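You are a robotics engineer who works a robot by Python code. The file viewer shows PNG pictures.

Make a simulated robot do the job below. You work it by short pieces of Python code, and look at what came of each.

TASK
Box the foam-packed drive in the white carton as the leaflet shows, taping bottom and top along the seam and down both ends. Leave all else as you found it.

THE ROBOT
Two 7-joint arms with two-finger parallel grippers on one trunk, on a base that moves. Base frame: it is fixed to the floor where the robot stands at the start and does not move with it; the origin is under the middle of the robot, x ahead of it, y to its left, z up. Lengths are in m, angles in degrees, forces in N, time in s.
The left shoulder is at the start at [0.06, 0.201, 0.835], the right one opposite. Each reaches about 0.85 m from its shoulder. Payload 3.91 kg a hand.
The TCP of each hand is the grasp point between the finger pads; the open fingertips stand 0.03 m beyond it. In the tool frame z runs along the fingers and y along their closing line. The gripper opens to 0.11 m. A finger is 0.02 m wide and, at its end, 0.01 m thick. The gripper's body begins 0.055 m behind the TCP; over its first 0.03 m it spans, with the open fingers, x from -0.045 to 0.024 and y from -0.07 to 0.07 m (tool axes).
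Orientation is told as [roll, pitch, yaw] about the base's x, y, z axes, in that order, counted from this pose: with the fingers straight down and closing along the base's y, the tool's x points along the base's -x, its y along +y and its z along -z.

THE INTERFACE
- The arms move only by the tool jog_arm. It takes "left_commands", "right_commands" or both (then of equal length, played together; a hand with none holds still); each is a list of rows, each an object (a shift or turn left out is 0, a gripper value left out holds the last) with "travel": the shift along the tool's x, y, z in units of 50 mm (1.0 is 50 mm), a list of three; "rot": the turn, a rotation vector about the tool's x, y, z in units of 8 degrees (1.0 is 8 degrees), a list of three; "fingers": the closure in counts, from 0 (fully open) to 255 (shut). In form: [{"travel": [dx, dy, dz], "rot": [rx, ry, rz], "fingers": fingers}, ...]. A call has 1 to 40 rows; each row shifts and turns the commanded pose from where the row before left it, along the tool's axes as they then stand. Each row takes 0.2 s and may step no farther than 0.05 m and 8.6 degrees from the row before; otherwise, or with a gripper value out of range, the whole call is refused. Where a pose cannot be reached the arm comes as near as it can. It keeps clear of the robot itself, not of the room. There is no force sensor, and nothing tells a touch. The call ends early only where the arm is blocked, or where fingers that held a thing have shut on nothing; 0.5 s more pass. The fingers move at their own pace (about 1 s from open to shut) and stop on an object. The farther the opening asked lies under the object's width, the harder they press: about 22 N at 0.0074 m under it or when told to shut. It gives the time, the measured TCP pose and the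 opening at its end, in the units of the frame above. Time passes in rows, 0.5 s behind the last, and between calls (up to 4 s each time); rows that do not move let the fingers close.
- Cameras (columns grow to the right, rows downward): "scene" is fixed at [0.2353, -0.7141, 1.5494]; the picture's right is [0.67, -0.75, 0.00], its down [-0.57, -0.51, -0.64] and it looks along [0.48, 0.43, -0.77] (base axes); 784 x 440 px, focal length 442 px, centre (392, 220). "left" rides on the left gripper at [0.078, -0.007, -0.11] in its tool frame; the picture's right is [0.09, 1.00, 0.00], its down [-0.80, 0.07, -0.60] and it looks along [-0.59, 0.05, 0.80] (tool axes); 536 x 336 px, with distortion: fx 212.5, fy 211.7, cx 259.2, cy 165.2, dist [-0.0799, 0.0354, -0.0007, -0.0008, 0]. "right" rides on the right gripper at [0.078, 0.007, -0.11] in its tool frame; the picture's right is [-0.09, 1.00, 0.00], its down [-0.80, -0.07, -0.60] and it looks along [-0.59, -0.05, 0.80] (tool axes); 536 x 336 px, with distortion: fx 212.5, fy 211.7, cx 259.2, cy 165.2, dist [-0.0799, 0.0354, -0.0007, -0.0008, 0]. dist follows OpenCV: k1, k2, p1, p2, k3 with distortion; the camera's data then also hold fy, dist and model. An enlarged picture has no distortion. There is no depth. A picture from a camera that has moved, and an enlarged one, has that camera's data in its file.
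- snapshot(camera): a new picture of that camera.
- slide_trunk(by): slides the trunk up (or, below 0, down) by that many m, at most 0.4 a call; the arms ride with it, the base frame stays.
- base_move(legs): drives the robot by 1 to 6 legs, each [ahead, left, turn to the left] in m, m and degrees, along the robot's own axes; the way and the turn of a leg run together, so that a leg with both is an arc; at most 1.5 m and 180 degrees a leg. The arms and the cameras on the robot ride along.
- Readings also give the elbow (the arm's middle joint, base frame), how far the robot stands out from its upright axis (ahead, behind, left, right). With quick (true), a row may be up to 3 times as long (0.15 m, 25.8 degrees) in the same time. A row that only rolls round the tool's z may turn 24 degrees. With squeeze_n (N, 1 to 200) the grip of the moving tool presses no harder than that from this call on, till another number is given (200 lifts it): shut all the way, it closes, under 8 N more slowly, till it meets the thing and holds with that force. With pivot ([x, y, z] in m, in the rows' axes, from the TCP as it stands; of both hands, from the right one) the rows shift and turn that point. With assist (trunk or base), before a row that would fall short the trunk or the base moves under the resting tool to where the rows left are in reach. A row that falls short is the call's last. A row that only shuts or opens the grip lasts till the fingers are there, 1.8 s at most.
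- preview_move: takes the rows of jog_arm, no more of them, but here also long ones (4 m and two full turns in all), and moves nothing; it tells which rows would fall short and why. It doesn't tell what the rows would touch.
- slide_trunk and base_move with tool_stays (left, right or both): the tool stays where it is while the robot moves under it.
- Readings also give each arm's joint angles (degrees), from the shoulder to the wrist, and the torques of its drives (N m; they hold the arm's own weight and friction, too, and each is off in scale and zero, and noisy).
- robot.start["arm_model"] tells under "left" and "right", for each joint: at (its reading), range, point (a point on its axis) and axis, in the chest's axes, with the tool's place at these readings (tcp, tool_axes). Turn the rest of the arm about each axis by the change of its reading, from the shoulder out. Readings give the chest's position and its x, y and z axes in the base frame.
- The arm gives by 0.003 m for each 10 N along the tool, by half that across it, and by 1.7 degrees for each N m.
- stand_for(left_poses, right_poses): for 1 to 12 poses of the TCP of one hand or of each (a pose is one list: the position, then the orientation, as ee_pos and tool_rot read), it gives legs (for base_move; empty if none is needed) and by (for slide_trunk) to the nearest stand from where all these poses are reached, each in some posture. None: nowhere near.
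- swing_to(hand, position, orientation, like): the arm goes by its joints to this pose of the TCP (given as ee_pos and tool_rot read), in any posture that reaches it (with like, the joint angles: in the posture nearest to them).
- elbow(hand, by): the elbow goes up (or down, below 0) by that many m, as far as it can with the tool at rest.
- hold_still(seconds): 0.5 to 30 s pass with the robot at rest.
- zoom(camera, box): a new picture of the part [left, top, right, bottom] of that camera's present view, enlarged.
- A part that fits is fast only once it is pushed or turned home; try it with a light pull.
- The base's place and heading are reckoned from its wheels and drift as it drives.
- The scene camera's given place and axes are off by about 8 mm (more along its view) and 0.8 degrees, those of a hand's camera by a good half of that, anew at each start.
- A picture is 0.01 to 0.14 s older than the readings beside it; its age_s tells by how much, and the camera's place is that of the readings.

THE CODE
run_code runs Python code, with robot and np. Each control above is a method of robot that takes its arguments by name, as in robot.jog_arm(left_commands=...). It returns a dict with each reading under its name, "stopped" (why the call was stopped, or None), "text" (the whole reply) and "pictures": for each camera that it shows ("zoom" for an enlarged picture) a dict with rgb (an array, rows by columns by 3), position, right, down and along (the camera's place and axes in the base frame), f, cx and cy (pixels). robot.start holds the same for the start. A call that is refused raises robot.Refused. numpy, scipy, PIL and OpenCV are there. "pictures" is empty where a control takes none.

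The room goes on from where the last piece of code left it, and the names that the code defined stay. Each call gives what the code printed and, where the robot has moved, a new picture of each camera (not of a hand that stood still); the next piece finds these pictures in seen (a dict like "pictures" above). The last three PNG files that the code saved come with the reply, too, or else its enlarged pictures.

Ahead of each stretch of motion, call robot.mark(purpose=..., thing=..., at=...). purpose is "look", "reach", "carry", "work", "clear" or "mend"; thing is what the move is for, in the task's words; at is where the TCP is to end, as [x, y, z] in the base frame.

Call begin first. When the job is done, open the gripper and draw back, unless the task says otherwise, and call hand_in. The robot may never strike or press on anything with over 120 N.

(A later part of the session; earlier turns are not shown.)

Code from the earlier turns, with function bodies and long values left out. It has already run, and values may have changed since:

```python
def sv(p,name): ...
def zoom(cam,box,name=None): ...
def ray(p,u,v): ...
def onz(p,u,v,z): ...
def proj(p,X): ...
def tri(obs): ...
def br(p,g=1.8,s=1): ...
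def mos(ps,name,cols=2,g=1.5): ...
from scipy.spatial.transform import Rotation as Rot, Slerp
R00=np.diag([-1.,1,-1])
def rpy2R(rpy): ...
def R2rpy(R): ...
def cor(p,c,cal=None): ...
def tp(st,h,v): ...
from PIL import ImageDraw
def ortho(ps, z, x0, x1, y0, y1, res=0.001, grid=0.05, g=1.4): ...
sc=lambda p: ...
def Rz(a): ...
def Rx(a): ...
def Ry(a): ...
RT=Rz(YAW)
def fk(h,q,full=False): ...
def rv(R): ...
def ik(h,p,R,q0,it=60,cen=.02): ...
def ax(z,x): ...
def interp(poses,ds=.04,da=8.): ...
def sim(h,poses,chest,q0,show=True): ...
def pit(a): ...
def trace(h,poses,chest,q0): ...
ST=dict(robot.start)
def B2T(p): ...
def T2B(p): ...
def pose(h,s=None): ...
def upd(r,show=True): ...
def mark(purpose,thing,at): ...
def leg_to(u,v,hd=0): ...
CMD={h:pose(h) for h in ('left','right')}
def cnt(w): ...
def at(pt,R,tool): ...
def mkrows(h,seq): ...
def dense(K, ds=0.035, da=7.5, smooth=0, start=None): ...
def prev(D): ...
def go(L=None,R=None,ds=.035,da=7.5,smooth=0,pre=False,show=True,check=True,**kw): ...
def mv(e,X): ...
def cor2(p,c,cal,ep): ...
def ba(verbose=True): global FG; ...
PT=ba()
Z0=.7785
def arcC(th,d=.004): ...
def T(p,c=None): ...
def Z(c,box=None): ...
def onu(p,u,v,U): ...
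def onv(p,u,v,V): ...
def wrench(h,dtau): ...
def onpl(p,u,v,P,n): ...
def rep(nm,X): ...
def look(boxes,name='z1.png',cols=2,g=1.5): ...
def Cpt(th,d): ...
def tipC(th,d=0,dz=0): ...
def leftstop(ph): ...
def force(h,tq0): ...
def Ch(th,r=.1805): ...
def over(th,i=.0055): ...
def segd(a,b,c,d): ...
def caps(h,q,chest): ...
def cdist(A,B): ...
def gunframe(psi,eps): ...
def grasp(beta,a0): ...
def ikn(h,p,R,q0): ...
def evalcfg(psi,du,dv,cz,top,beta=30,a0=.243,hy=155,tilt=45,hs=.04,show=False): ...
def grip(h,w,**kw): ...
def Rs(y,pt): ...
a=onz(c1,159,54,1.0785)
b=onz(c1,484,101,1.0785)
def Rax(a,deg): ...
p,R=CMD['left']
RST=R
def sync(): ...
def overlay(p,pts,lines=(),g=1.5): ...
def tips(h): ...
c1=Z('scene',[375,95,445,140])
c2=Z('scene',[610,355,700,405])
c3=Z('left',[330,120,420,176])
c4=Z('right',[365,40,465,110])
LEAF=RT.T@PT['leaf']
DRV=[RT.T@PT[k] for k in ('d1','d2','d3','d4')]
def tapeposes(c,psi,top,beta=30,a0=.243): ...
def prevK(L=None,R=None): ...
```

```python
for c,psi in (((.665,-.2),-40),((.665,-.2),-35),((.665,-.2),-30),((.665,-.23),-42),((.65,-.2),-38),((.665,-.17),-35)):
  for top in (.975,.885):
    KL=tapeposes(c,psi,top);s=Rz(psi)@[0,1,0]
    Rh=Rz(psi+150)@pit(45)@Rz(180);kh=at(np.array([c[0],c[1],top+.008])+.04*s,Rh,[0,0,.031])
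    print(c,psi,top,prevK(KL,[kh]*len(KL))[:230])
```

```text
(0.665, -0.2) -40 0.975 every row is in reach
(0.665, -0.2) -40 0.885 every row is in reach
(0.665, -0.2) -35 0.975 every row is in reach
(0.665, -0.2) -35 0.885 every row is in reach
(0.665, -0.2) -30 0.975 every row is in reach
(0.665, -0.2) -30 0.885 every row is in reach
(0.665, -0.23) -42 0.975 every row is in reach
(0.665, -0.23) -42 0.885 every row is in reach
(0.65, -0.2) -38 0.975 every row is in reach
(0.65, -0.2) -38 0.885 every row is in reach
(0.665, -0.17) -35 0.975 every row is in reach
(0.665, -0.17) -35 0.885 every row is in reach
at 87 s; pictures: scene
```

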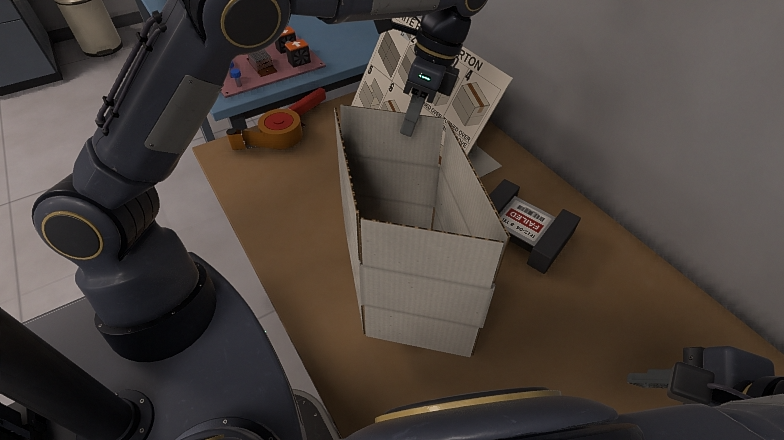

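```python
BC=np.array([.655,-.19,Z0]);PSI=-38.
def bx(x,y,z): return BC+Rz(PSI)@np.array([x,y,z],float)
def xb(P): return Rz(-PSI)@(np.array(P)-BC)
def RB(R=np.eye(3)): return Rz(PSI)@R@R00
RLp=RB(Ry(14));print(RLp[:,2],RST[:,2])
def armdist():
    ch=B2T(ST['chest position']);return cdist(caps('left',ST['left_joint angles'],ch),caps('right',ST['right_joint angles'],ch))
kl=(bx(.032,.1305,.274),RLp);kr=(bx(.125,-.108,.335),RB(),.06)
mark('carry','white carton',kl[0])
r=go(L=[(bx(.032,.1305,.305),RB(Rx(-8)@Ry(14))),kl],R=[(bx(.14,-.13,.35),RB(),.06),kr],ds=[.035,.012]);print(armdist())
c1,c2=look([('scene',[290,90,560,380]),('right',None)])
```

```text
[-0.1906  0.1489 -0.9703] [-0.1711  0.1711 -0.9703]
left [ 0.764  -0.1018  1.053 ] z [-0.204  0.168 -0.964] x [-0.775  0.574  0.264] w 0.0098 q [-40.  50. -51.  77.   6.  79. -39.] tq [-9.99, -11.24, 3.65, -5.94, 2.82, 1.17, -0.86]
right [ 0.6848 -0.3541  1.1163] z [-0.003 -0.013 -1.   ] x [-0.783  0.622 -0.005] w 0.0572 q [-31.  24.  -3.  94. -18.  72.  74.] tq [-6.56, -6.45, 4.77, -7.15, 1.51, -2.75, -0.18]
t 89.4 chest [ 0.2626 -0.2848  1.1042]
left err mm [3.4 5.1 0.5] deg [1.4  0.57 1.25]
right err mm [-2.2 -2.   2.8] deg [-0.74  0.2  -0.45]
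0.09464664060799421
at 89 s; pictures: scene, right, left, z1.png
```

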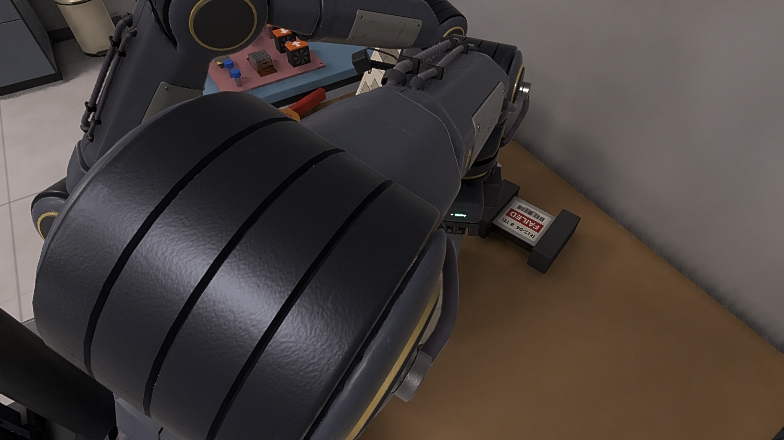

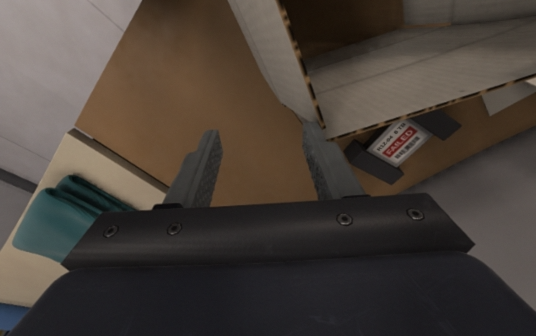

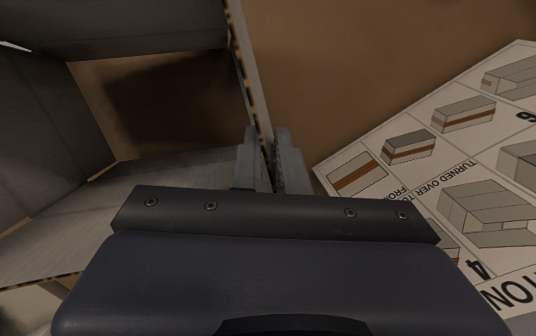

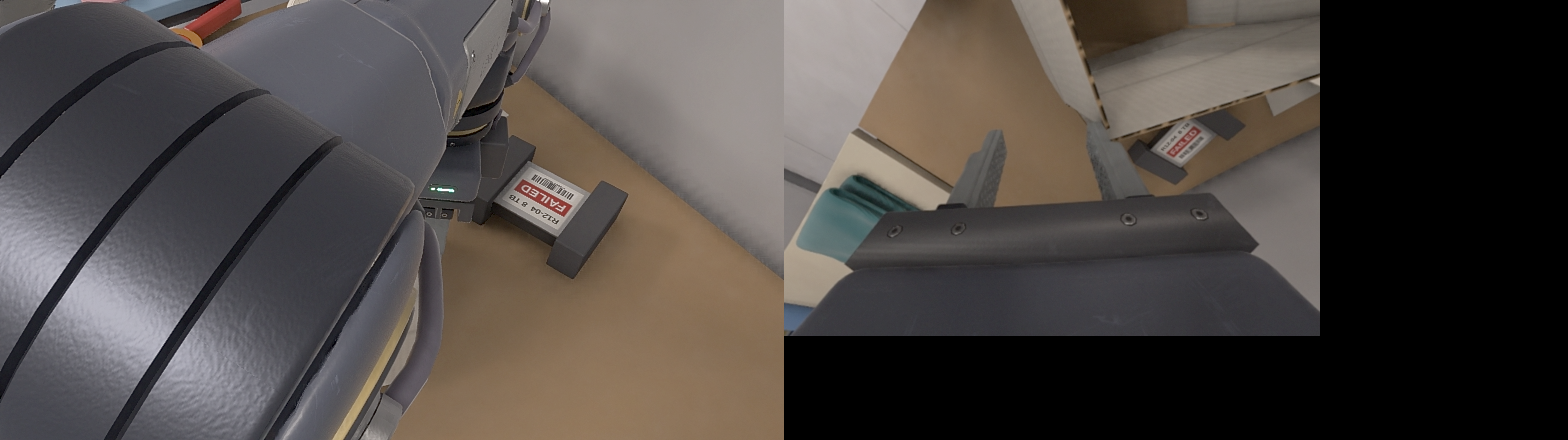

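```python
k=(bx(.165,-.165,.338),RB())
mark('mend','white carton',k[0])
r=go(R=[k],ds=.015)
upd(robot.elbow(hand='right',by=-.15));print(armdist())
```

```text
left [ 0.7616 -0.1068  1.0534] z [-0.194  0.136 -0.971] x [-0.762  0.603  0.237] w 0.0027 q [-40.  49. -50.  78.   7.  78. -41.] tq [-5.26, -10.77, -2.34, -6.49, -0.38, -0.15, -0.08]
right [ 0.6837 -0.4216  1.1178] z [ 0.001 -0.005 -1.   ] x [-0.787  0.616 -0.003] w 0.0601 q [-25.  18.  -5.  98. -18.  72.  65.] tq [-3.25, -7.86, 1.64, -5.68, -0.03, 0.12, -0.02]
t 90.8 chest [ 0.2624 -0.285   1.1041]
right err mm [ 0.3 -0.   1.3] deg [-0.28 -0.03 -0.05]
left [ 0.7608 -0.1082  1.054 ] z [-0.193  0.141 -0.971] x [-0.763  0.601  0.239] w 0.0027 q [-41.  48. -50.  78.   7.  78. -40.] tq [-4.38, -10.52, -2.38, -6.64, -0.22, 0.17, -0.18]
right [ 0.6834 -0.4215  1.1168] z [ 0.001 -0.005 -1.   ] x [-0.786  0.618 -0.003] w 0.0601 q [ 33.  48.  87.  98. -58. 100. 100.] tq [-5.14, -12.04, 4.85, -3.13, 0.16, -0.06, -0.05]
t 93.3 chest [ 0.2627 -0.2853  1.1039]
0.16212885670960256
at 93 s; pictures: scene, right, left
```

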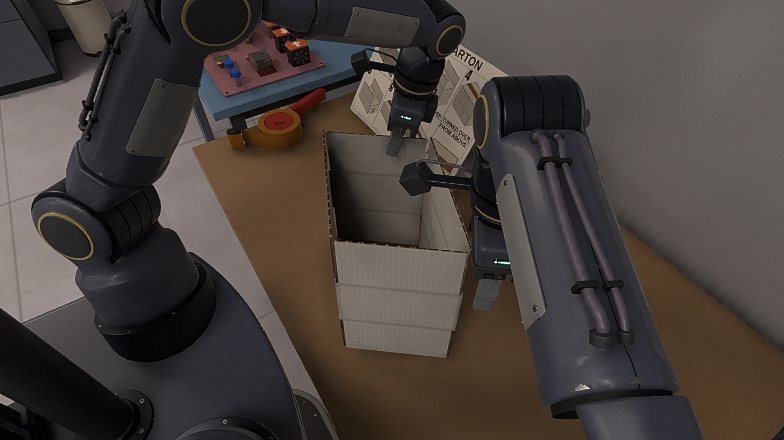

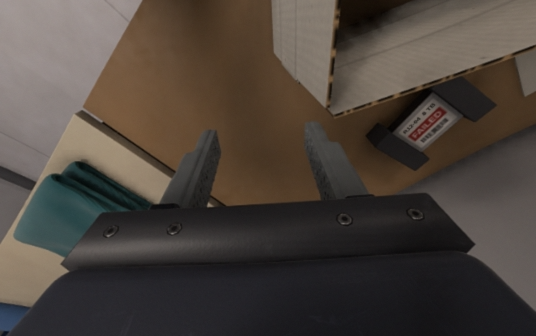

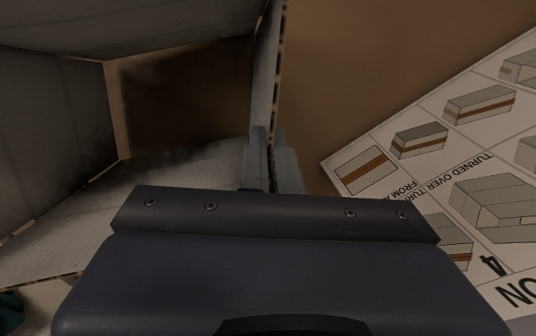

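```python
LL,WW=.258,.179
def tube(th=90,zs=(0,.09,.194,.284)):
    t=np.radians(th);A=np.array([-WW/2,LL/2]);B=A+[WW,0];e=LL*np.array([np.cos(t),-np.sin(t)]);c=[A,B,B+e,A+e];ln=[]
    for i in range(4):
        for z in zs: ln.append((bx(*c[i],z),bx(*c[(i+1)%4],z)))
        ln.append((bx(*c[i],zs[0]),bx(*c[i],zs[-1])))
    return ln
c1=Z('scene',[300,115,500,265]);c2=Z('scene',[300,225,500,370]);c3=Z('right',[260,0,460,130]);c4=Z('left',[0,0,330,280])
mos([overlay(c,[],tube(68)) for c in (c1,c2,c3,c4)],'z1.png')
```

```text
at 93 s; pictures: z1.png
```

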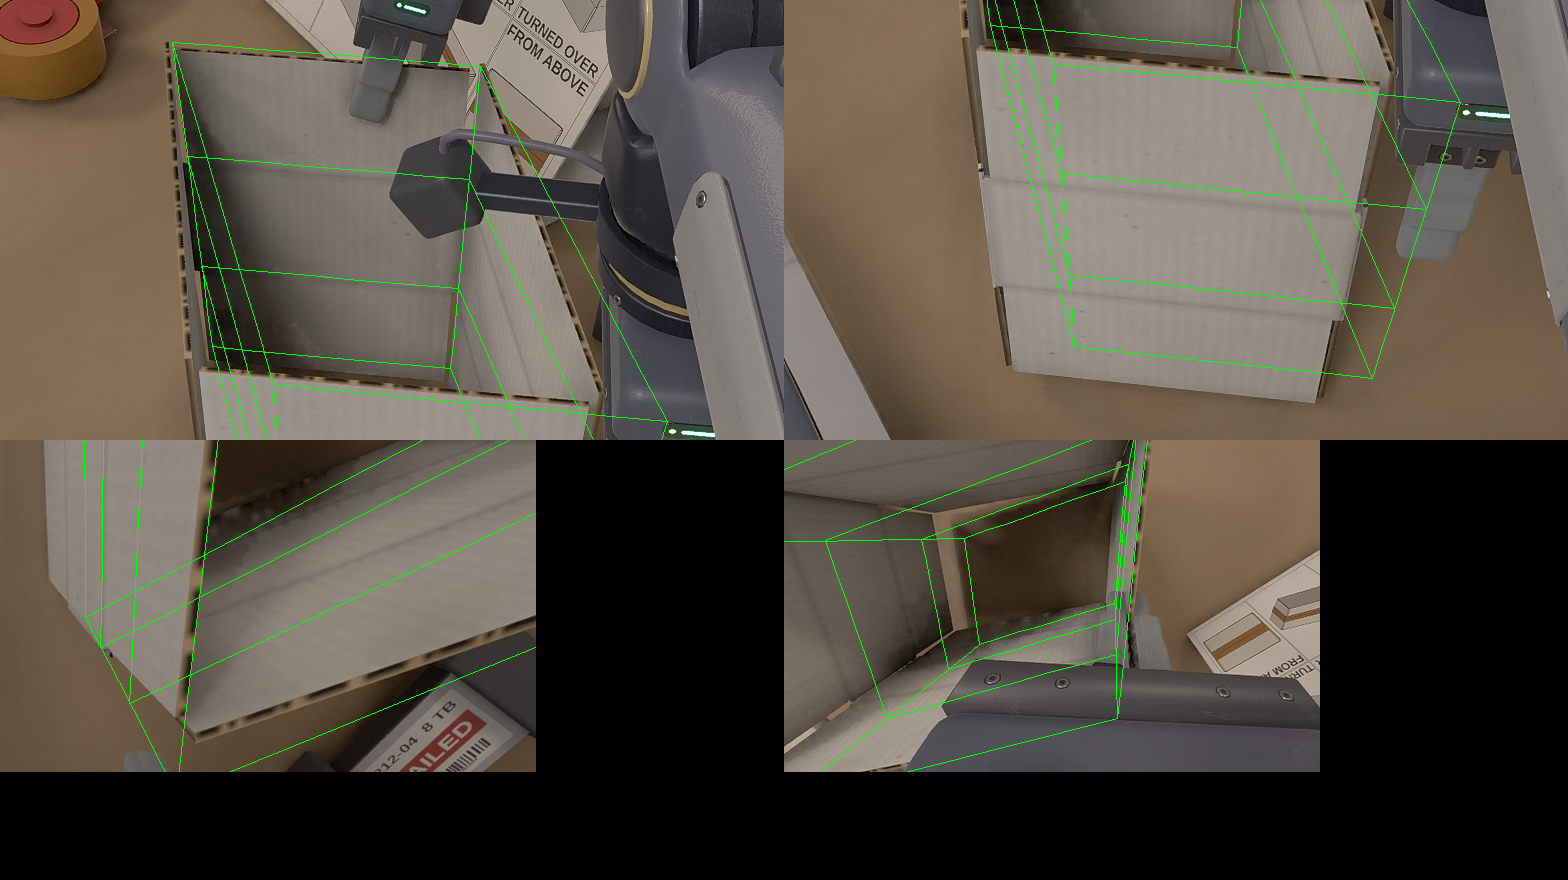

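```python
X,e=tri([(c2,595,84),(c3,182,275)]);print(xb(X),e,xb(onz(c2,194,47,X[2])))
X,e=tri([(c2,531,403),(c3,49,138)]);print(xb(X),e,xb(onz(c2,229,371,X[2])))
print(xb(onz(c1,176,49,Z0+.28)),xb(onz(c1,470,70,Z0+.28)))
Yb=Rz(PSI)@[0,1,0];print(xb(onpl(c1,176,49,bx(0,.1305,0),Yb)),xb(onpl(c1,470,70,bx(0,.1305,0),Yb)))
```

```text
[ 0.1489 -0.1177  0.3026] [0.0009567904411235458, 0.0009567904411233324] [-0.0236 -0.1186  0.3026]
[ 0.1514 -0.1392  0.0231] [0.0007899325055311752, 0.0007899325055313809] [-0.0239 -0.1397  0.0231]
[-0.0879  0.1282  0.28  ] [0.0838 0.1299 0.28  ]
[-0.0886  0.1305  0.2782] [0.0838 0.1305 0.2795]
at 93 s; pictures: none, as the robot has not moved
```

```python
K=[(bx(.16,-.158,.357),RB(),.035),(bx(.092,-.118,.357),RB()),(bx(.09,-.119,.3115),RB())]
mark('reach','white carton',K[-1][0])
r=go(R=K,ds=[.02,.03,.018],show=False);c1=Z('right')
grip('right',0,squeeze_n=8)
XH=.028;k=(bx(XH,-.1305,.289),RB())
mark('work','white carton',k[0])
r=go(R=[k],ds=.018);print(armdist())
c2=Z('scene',[250,110,520,370]);c3=Z('right');c4=Z('left')
mos([c1]+[overlay(c,[],tube(90)) for c in (c2,c3,c4)],'z1.png')
```

```text
right err mm [ 1.6 -1.8  0.4] deg [-0.22  0.04 -0.05]
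right width 0.0033
left [ 0.7619 -0.1066  1.0535] z [-0.19   0.145 -0.971] x [-0.764  0.6    0.239] w 0.0027 q [-41.  49. -50.  78.   7.  78. -40.] tq [-4.84, -10.0, -1.09, -6.11, 0.46, -0.4, -0.21]
right [ 0.5956 -0.3104  1.071 ] z [ 0.002 -0.006 -1.   ] x [-0.785  0.619 -0.005] w 0.0034 q [ 14.  49.  78. 111. -55.  88. 124.] tq [-4.44, -7.34, 2.76, -1.83, 0.39, -1.05, -0.02]
t 99.3 chest [ 0.2612 -0.2858  1.1046]
right err mm [-1.2 -0.4  3.5] deg [-0.34 -0.11 -0.25]
0.05673759419680532
at 99 s; pictures: scene, right, z1.png
```

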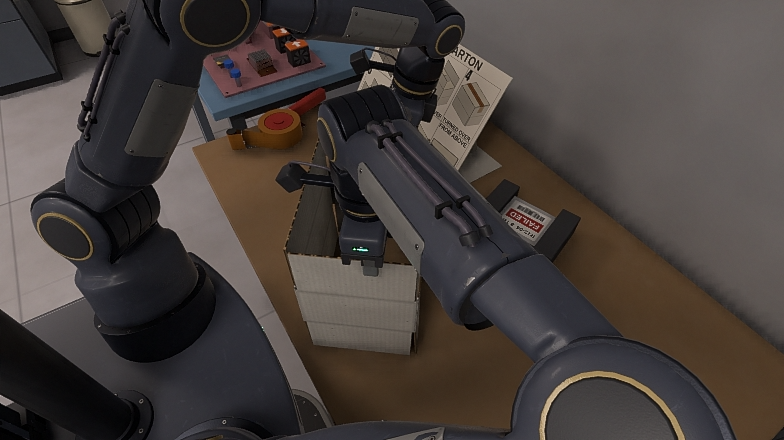

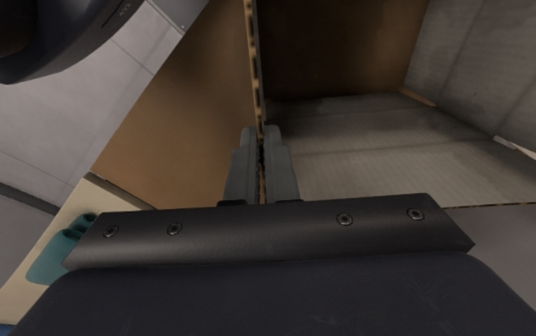

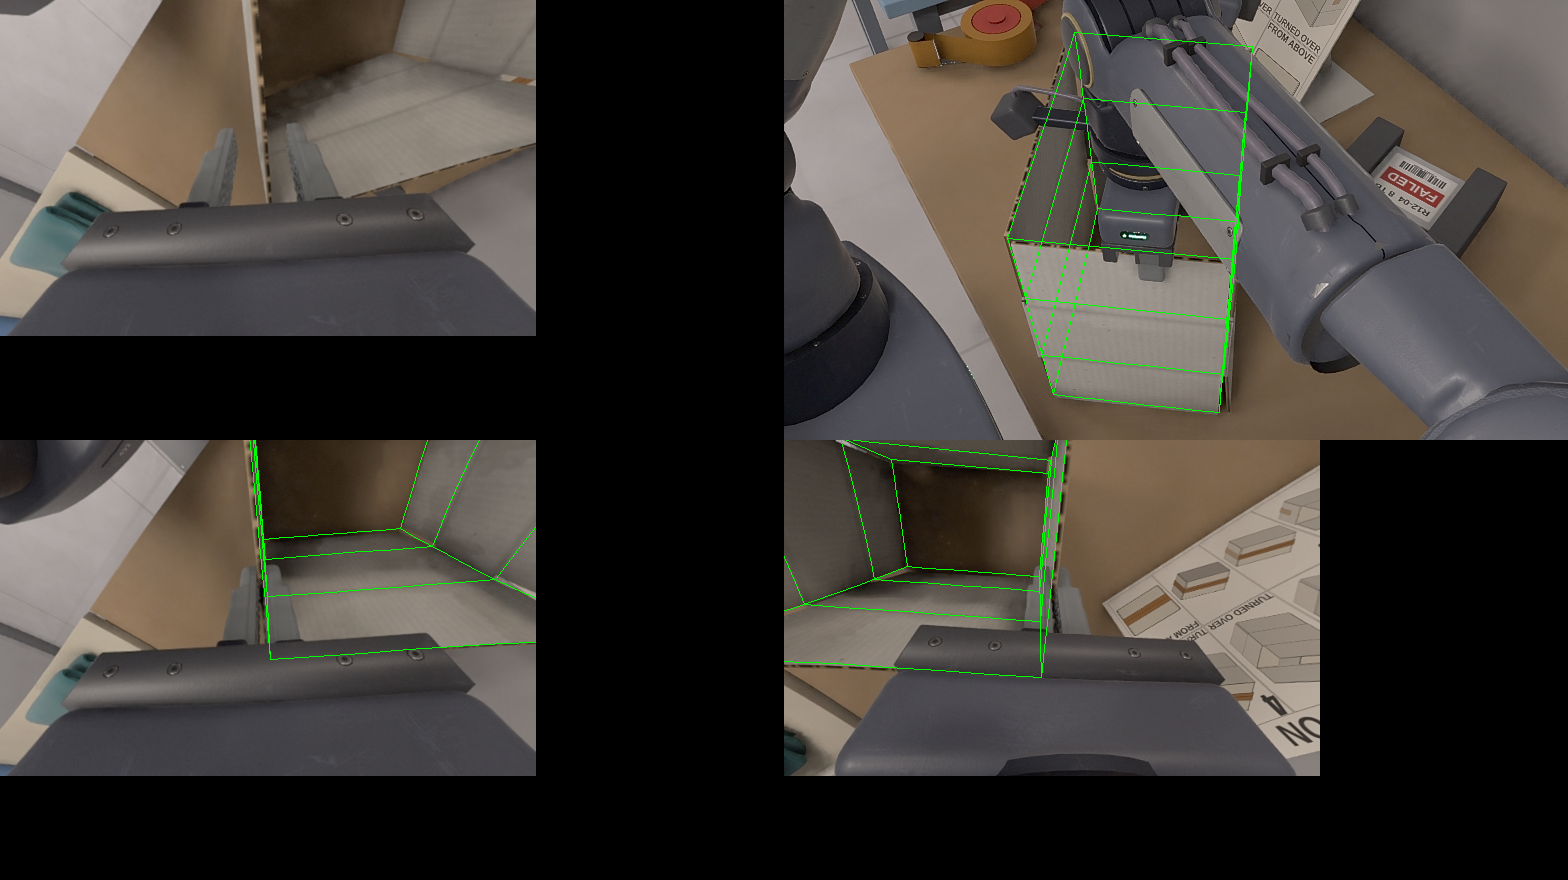

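```python
def cpair():
    ch=B2T(ST['chest position']);A=caps('left',ST['left_joint angles'],ch);B=caps('right',ST['right_joint angles'],ch)
    return sorted((round(segd(a,b,c,d)-r-s,3),i,j) for i,(a,b,r) in enumerate(A) for j,(c,d,s) in enumerate(B))[:3]
print(cpair())
ZH=.19
def sflap(sg,ph,r,x,w,tilt=0,dz=0,lean=0):
    t=np.radians(ph);P=bx(x,sg*(LL/2-r*np.sin(t)+.003*np.cos(t)),ZH+r*np.cos(t)+.003*np.sin(t)+dz)
    return at(P,RB(Rx(-sg*tilt)@Ry(lean)),[0,sg*w/2,.0315])
K=[sflap(-1,8,.071,XH,.006),sflap(-1,16,.071,XH,.009),sflap(-1,28,.070,XH,.016)+(.038,),sflap(-1,42,.069,XH,.03),sflap(-1,55,.068,XH,.038)]
mark('work','white carton',sflap(-1,93,.068,XH,.038)[0])
r=go(R=K,ds=.03)
c2=Z('scene',[250,110,520,370]);c3=Z('right');c4=Z('left')
mos([overlay(c,[],tube(90)) for c in (c2,c3,c4)],'z1.png')
```

```text
[(np.float64(0.057), 1, 1), (np.float64(0.062), 1, 2), (np.float64(0.074), 0, 1)]
left [ 0.7626 -0.1062  1.0531] z [-0.186  0.15  -0.971] x [-0.765  0.599  0.239] w 0.0027 q [-41.  49. -50.  78.   7.  78. -40.] tq [-4.98, -9.75, -0.87, -4.85, 0.56, 0.64, -0.21]
right [ 0.64   -0.2517  1.0415] z [-0.003 -0.007 -1.   ] x [-0.785  0.619 -0.002] w 0.0386 q [  3.  59.  68. 100. -62.  87. 123.] tq [-5.56, -12.28, 5.56, -4.37, -0.65, -1.09, -0.04]
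t 100.7 chest [ 0.2635 -0.2867  1.1064]
right err mm [-2.6 -0.3  0. ] deg [-0.38  0.17 -0.25]
at 101 s; pictures: scene, right, z1.png
```

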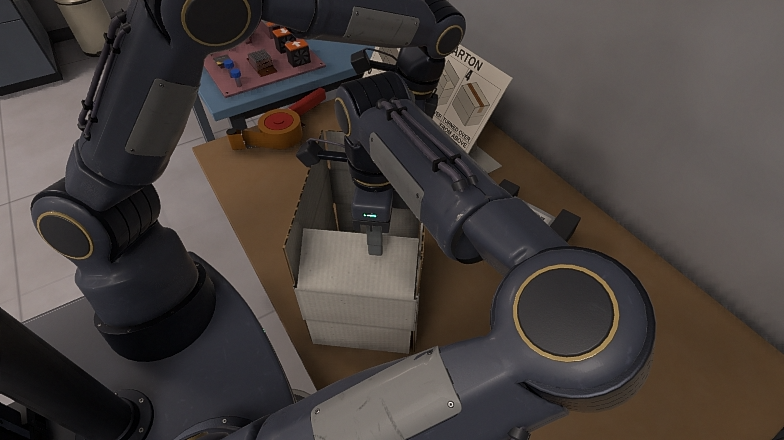

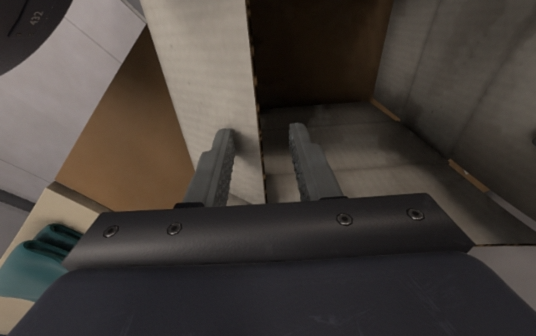

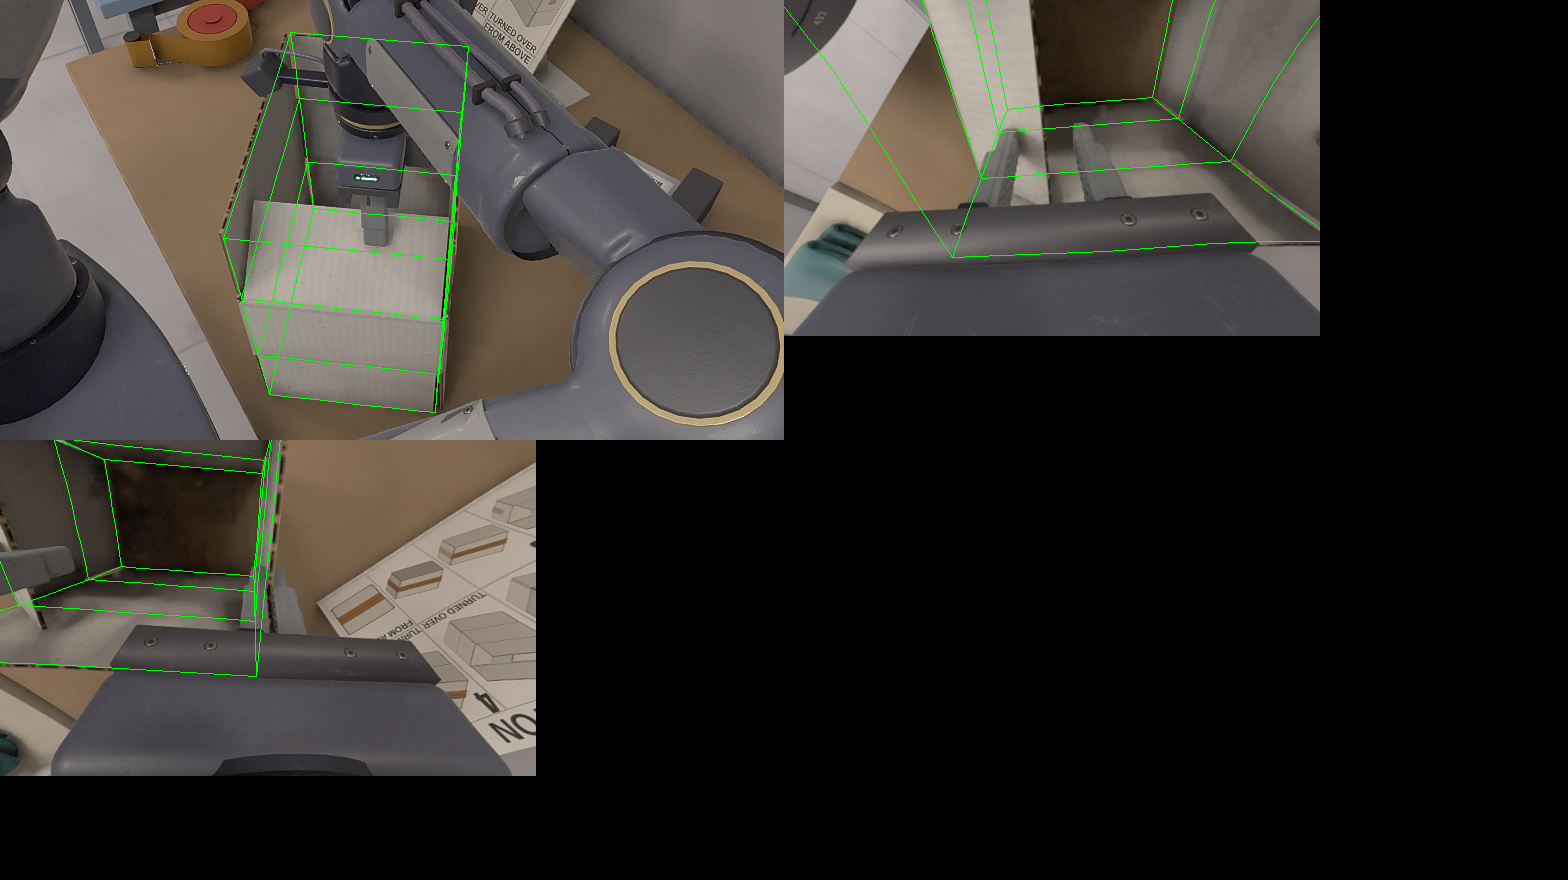

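```python
print(cpair(),B2T(ST['left_elbow']),B2T(ST['right_elbow']))
ch=B2T(ST['chest position'])
for h in CMD: print(h,(fk(h,ST[h+'_joint angles'],True)[2]+ch)[[1,3,5]])
def simK(L=None,R=None):
    ch=B2T(ST['chest position']);D=dense({h:k for h,k in (('left',L),('right',R)) if k},.05,12);q={h:ST[h+'_joint angles'] for h in CMD};o=[]
    for i in range(len(next(iter(D.values())))):
        for h in D: q[h],e,el=ik(h,D[h][i][0]-ch,D[h][i][1],q[h],12,0)
        o.append(cdist(caps('left',q['left'],ch),caps('right',q['right'],ch)))
    print('dist',np.round(o,3),{h:np.round(q[h]) for h in q})
KR=[sflap(-1,a,.068,XH,.038) for a in (68,81,93)]
simK(R=KR);go(R=KR,pre=True);
```

```text
[(np.float64(0.011), 1, 1), (np.float64(0.016), 1, 2), (np.float64(0.032), 3, 3)] [ 0.51   -0.1606  1.3714] [ 0.6122 -0.5598  1.2652]
left [[ 0.3224 -0.0844  1.1065]
 [ 0.5137 -0.1643  1.3734]
 [ 0.8017 -0.1421  1.2552]]
right [[ 0.3224 -0.4873  1.1069]
 [ 0.6106 -0.5624  1.2668]
 [ 0.641  -0.2526  1.2474]]
dist [0.012 0.019 0.028] {'left': array([-41.,  49., -50.,  78.,   7.,  78., -40.]), 'right': array([  2.,  64.,  64.,  99., -67.,  83., 123.])}
3 rows / 1 : every row is in reach
at 101 s; pictures: scene
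```

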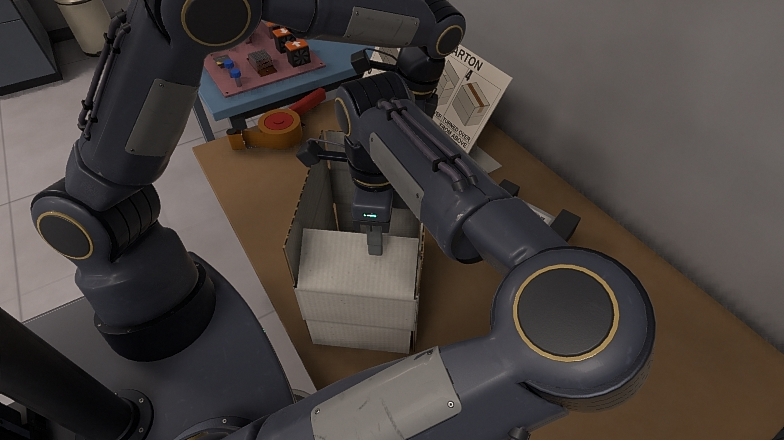

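```python
r=go(R=KR,show=False)
def sflap(sg,ph,r,x,w,tilt=0,lean=0):
    t=np.radians(ph);o=.003+.008*max(0,np.sin(np.radians(ph+tilt-90)))+.01*abs(np.sin(np.radians(lean)))*np.sin(t)
    P=bx(x,sg*(LL/2-r*np.sin(t)+o*np.cos(t)),ZH+r*np.cos(t)+o*np.sin(t))
    return at(P,RB(Rx(-sg*tilt)@Ry(lean)),[0,sg*w/2,.0315])
KL=[sflap(1,0,.052,.0245,.006,2,13)+(.058,),sflap(1,0,.05,.024,.014,6,12),sflap(1,3,.046,.022,.03,12,10),sflap(1,8,.043,.02,.045,19,8),sflap(1,18,.042,.02,.058,26,6),sflap(1,32,.042,.02,.058,33,4),sflap(1,48,.042,.02,.058,40,2),sflap(1,64,.042,.02,.058,45),sflap(1,80,.042,.02,.058,45),sflap(1,94,.042,.02,.058,45)]
simK(L=KL)
mark('work','white carton',KL[-1][0])
r=go(L=KL,ds=.03,da=8.2);print(cpair())
def view(ln=None,box=[250,110,520,370],name='z1.png'):
    ps=[Z('scene',box),Z('right'),Z('left')];mos([overlay(c,[],ln or []) for c in ps],name);return ps
c2,c3,c4=view(tube(90))
```

```text
right err mm [-2.3 -0.3  0.5] deg [-0.16  0.12 -0.15]
dist [0.035 0.039 0.041 0.047 0.052 0.056 0.053 0.054 0.054 0.049] {'left': array([-16.,  48., -35.,  80.,  33.,  92., -58.]), 'right': array([  3.,  63.,  64., 100., -67.,  83., 124.])}
left [ 0.7256 -0.1327  1.0198] z [-0.432 -0.558 -0.708] x [-0.789  0.615 -0.003] w 0.0594 q [-17.  48. -35.  79.  34.  93. -58.] tq [-5.52, -11.39, -0.57, -4.79, 0.19, 0.25, -0.22]
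right [ 0.6506 -0.2411  0.9988] z [ 0.001 -0.001 -1.   ] x [-0.786  0.618 -0.002] w 0.0376 q [  3.  63.  64. 100. -67.  83. 124.] tq [-5.17, -12.68, 5.65, -2.96, 0.05, 0.05, -0.01]
t 104.2 chest [ 0.2641 -0.284   1.1059]
left err mm [0.6 0.  2.4] deg [-0.04 -0.22  0.05]
[(np.float64(0.048), 3, 3), (np.float64(0.055), 5, 3), (np.float64(0.073), 2, 3)]
at 104 s; pictures: scene, right, left, z1.png
```

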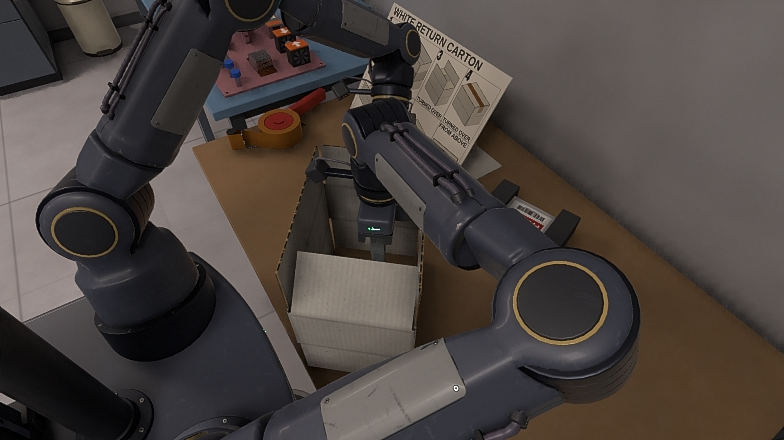

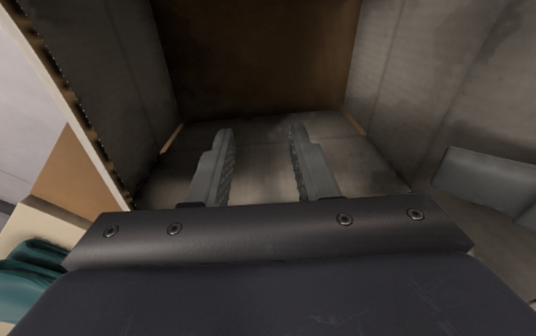

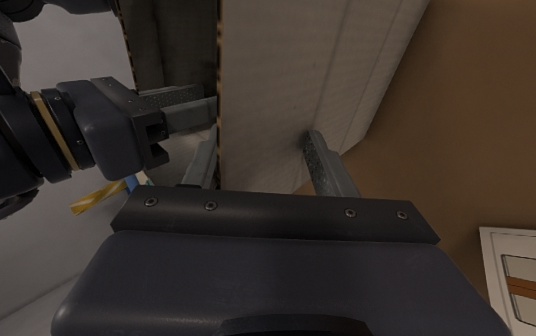

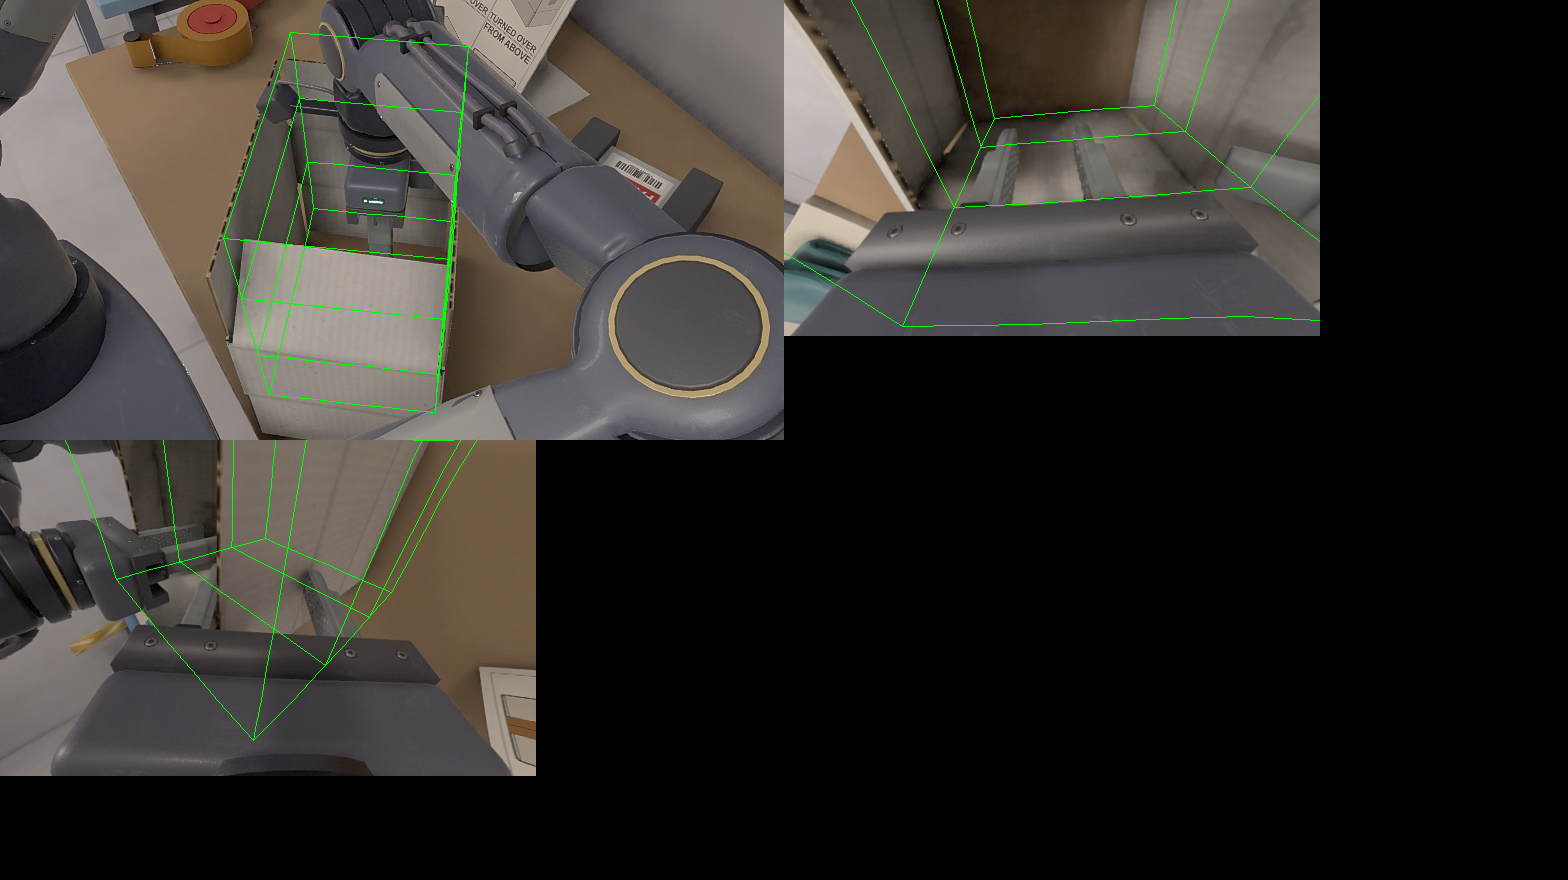

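```python
c1=Z('scene',[265,240,445,390]);c2=Z('scene',[275,135,395,260]);mos([c1,c2],'z1.png')
```

```text
at 104 s; pictures: z1.png
```

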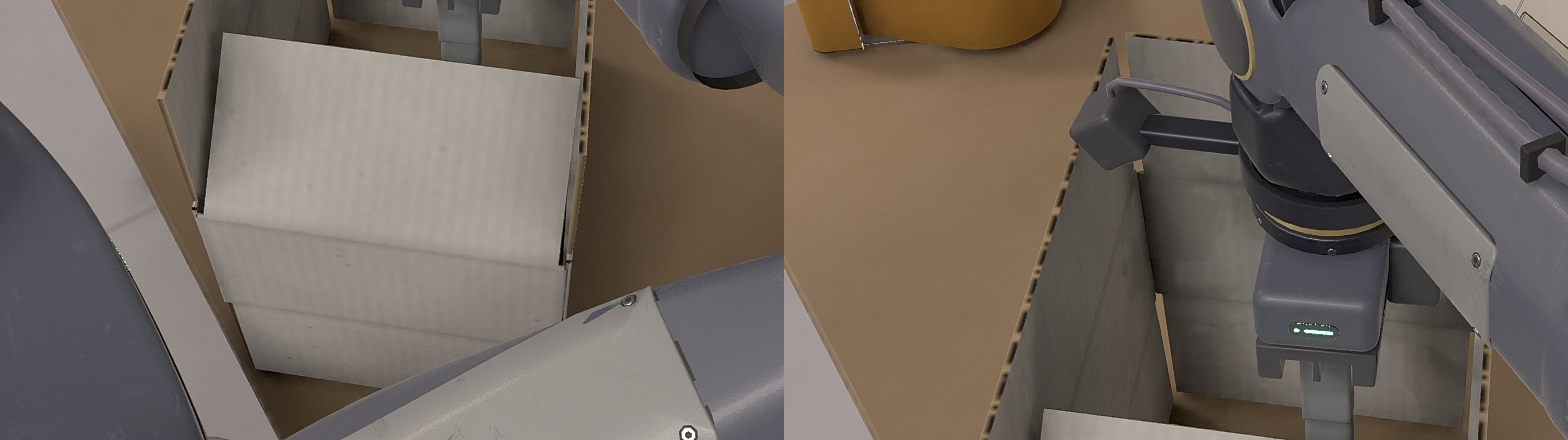

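```python
hz=lambda c,u,v,z: xb(onz(c,u,v,Z0+z))
a=hz(c1,204,211,.191);b=hz(c1,559,264,.191);print(a,b,np.linalg.norm(a-b), hz(c1,255,369,.004))
for ph in (25,30,35,40):
    z=.19+.09*np.cos(np.radians(ph))+.002;e=hz(c1,223,32,z);f=hz(c1,579,79,z);print(ph,e,f,np.linalg.norm(e-a),np.linalg.norm(e-f))
print(hz(c2,342,34,.28),hz(c2,392,391,.004),hz(c2,680,426,.004),hz(c2,328,38,.284),hz(c1,160,94,.284))
```

```text
[-0.0874 -0.1693  0.191 ] [ 0.0871 -0.1777  0.191 ] 0.1747643657372362 [-0.0867 -0.1725  0.004 ]
25 [-0.0774 -0.1202  0.2736] [ 0.0885 -0.1275  0.2736] 0.09654639811942083 0.16608139629955013
30 [-0.0786 -0.1177  0.2699] [ 0.0886 -0.125   0.2699] 0.09470452193916765 0.16731743335829918
35 [-0.08   -0.1147  0.2657] [ 0.0886 -0.1221  0.2657] 0.09280108894754945 0.16875570996278133
40 [-0.0816 -0.1114  0.2609] [ 0.0887 -0.1188  0.2609] 0.09097551824130772 0.17038527995958117
[-0.0902  0.0937  0.28  ] [-0.0901  0.0906  0.004 ] [0.0853 0.0847 0.004 ] [-0.0946  0.0855  0.284 ] [-0.093  -0.1635  0.284 ]
at 104 s; pictures: none, as the robot has not moved
```

```python
def shf(k,x=0,y=0,z=0): return (k[0]+Rz(PSI)@np.array([x,y,z]),)+tuple(k[1:])
kr=sflap(-1,45,.068,XH,.038);kl=sflap(1,0,.07,.022,.042,20)
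KR=[shf(CMD['right'],0,-.01,.05),shf(CMD['right'],0,-.025,.083),shf(kr,0,-.042,.032),shf(kr,0,-.046,.003)]
KL=[shf(sflap(1,0,.035,.02,.058,35),0,-.037),shf(sflap(1,0,.055,.02,.058,28),0,-.037),shf(sflap(1,0,.07,.022,.058,24),0,-.037),shf(kl,0,-.037)+(.042,)]
simK(KL,KR)
mark('mend','white carton',kr[0])
r=go(L=KL,R=KR,ds=.03,show=False);c0=Z('scene',[250,110,520,400])
r=go(L=[shf(kl,0,.002)],R=[sflap(-1,54,.068,XH,.038)],ds=.015)
c2,c3,c4=view(tube(90));br(c0).save('z2.png')
```

```text
dist [0.041 0.037 0.035 0.065 0.071] {'left': array([-36.,  37., -44.,  86.,  20.,  79., -47.]), 'right': array([ 11.,  53.,  74., 109., -58.,  86., 124.])}
left err mm [-0.   0.9 -2. ] deg [-0.   -0.    0.05]
right err mm [-1.   1.1 -0.4] deg [ 0.    0.   -0.15]
left [ 0.7504 -0.1049  1.0736] z [-0.21 -0.27 -0.94] x [-0.789  0.615  0.   ] w 0.0422 q [-29.  40. -43.  79.  20.  82. -50.] tq [-4.92, -11.52, -0.63, -7.07, 0.28, 0.29, -0.22]
right [ 0.6406 -0.2509  1.0425] z [ 0.    -0.002 -1.   ] x [-0.786  0.618 -0.002] w 0.0376 q [  4.  58.  69. 100. -62.  87. 123.] tq [-4.99, -12.09, 5.09, -3.21, 0.0, -0.04, 0.0]
t 108.2 chest [ 0.2641 -0.2842  1.1062]
left err mm [ 1.1  0.1 -1.7] deg [ 0.   -0.    0.05]
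right err mm [-1.5  1.1  0.1] deg [-0.14 -0.02 -0.15]
at 108 s; pictures: scene, right, left, z1.png, z2.png
```

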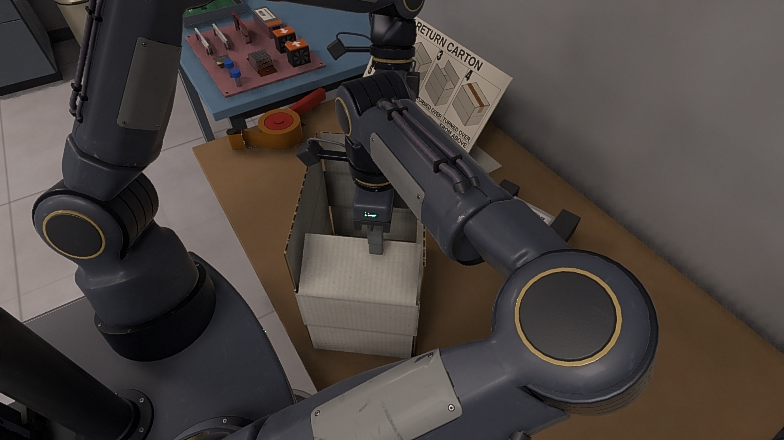

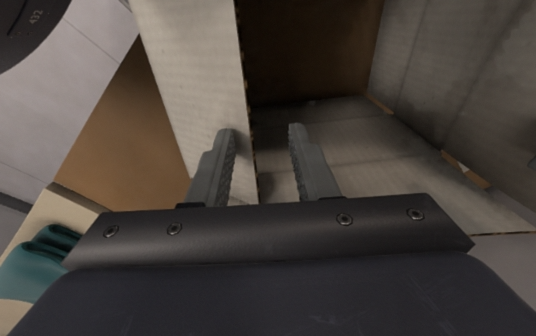

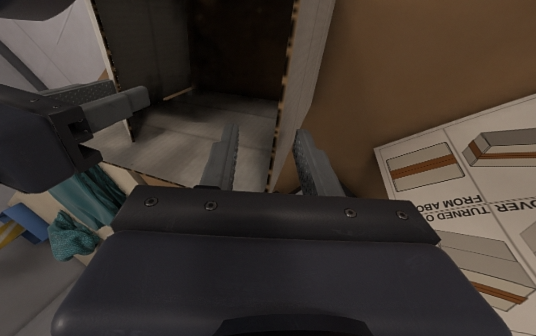

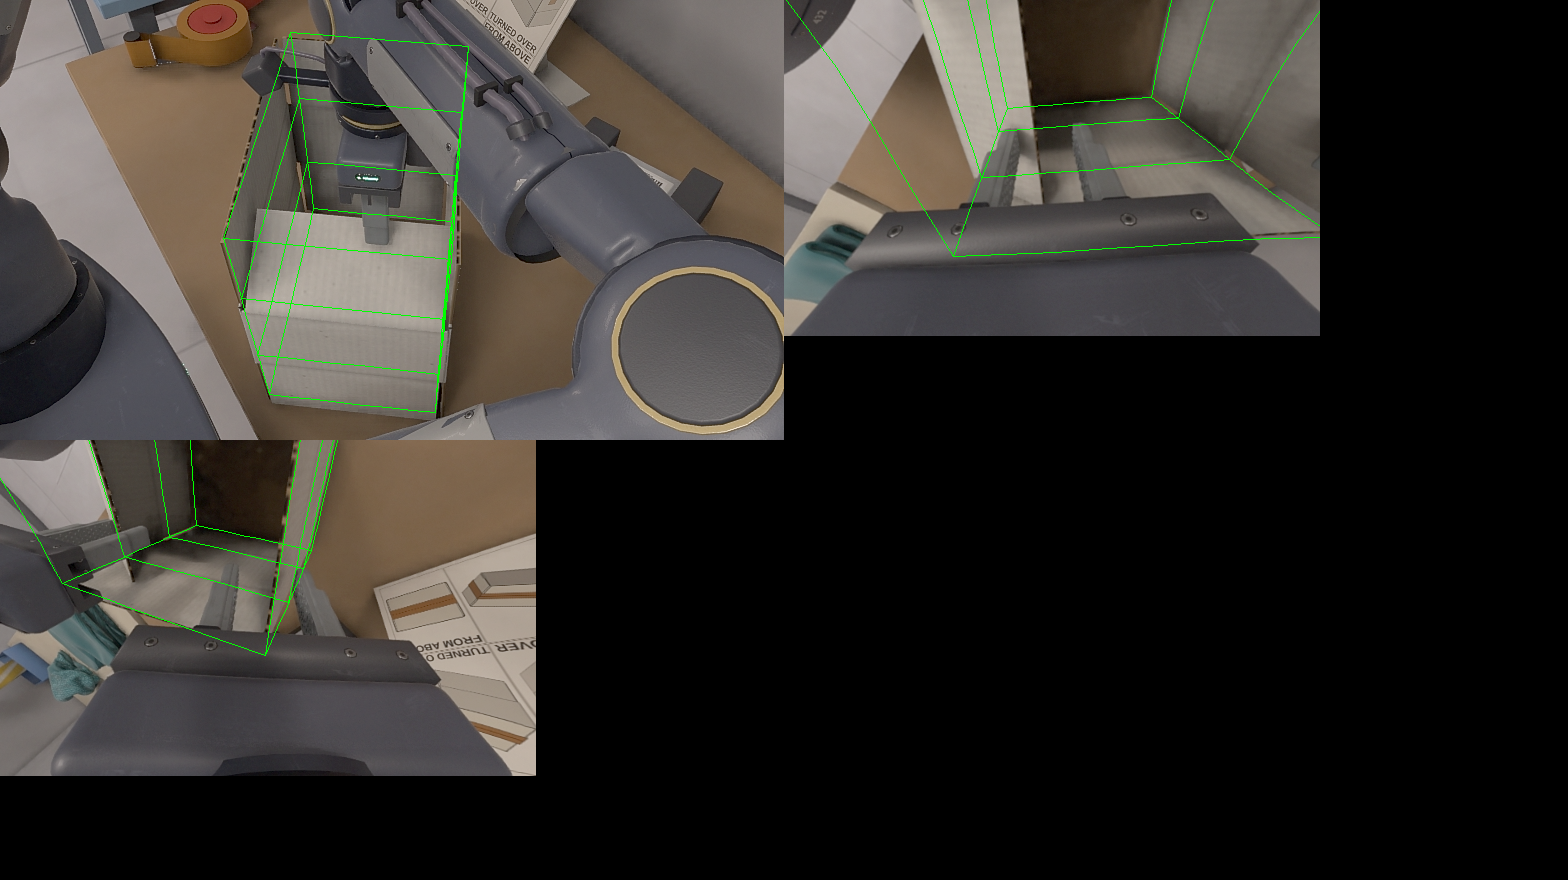

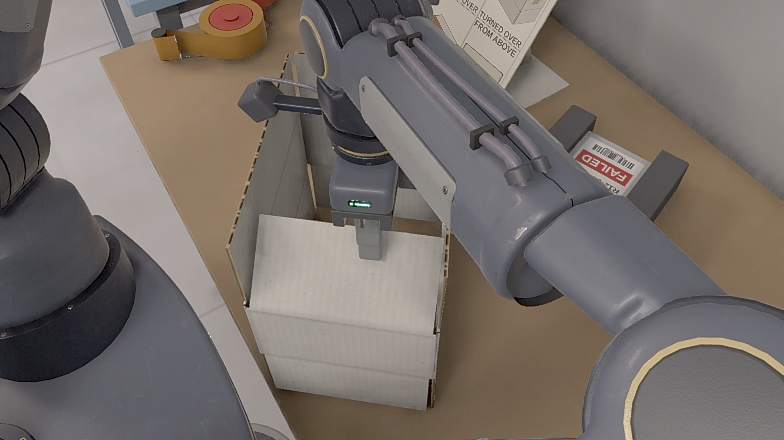

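```python
KR=[sflap(-1,a,.068,XH,.038) for a in (66,75,81,86)]
KL=[sflap(1,a,.071,.018,.042,t) for a,t in ((8,25),(22,31),(37,37),(52,42))]
simK(KL,KR)
mark('work','white carton',sflap(1,93,.071,.018,.042,45)[0])
r=go(L=KL,R=KR,ds=.03)
c2,c3,c4=view(tube(90))
```

```text
dist [0.06  0.054 0.04  0.034] {'left': array([-20.,  43., -36.,  81.,  31.,  92., -54.]), 'right': array([  3.,  63.,  65.,  99., -66.,  84., 123.])}
left [ 0.7226 -0.1354  1.054 ] z [-0.407 -0.53  -0.744] x [-0.792  0.611 -0.002] w 0.0418 q [-21.  44. -37.  80.  32.  93. -54.] tq [-4.58, -10.73, -0.31, -4.68, 0.21, 0.52, -0.2]
right [ 0.6506 -0.2408  1.008 ] z [-0.001 -0.004 -1.   ] x [-0.786  0.618 -0.002] w 0.038 q [  2.  62.  65.  99. -65.  84. 123.] tq [-5.15, -12.68, 5.21, -2.59, -0.17, -0.39, 0.05]
t 109.5 chest [ 0.2627 -0.2854  1.1039]
left err mm [3.7 2.1 1.5] deg [ 0.02 -0.14  0.35]
right err mm [-0.4 -0.1  0.3] deg [-0.22  0.04 -0.15]
at 110 s; pictures: scene, right, left, z1.png
```

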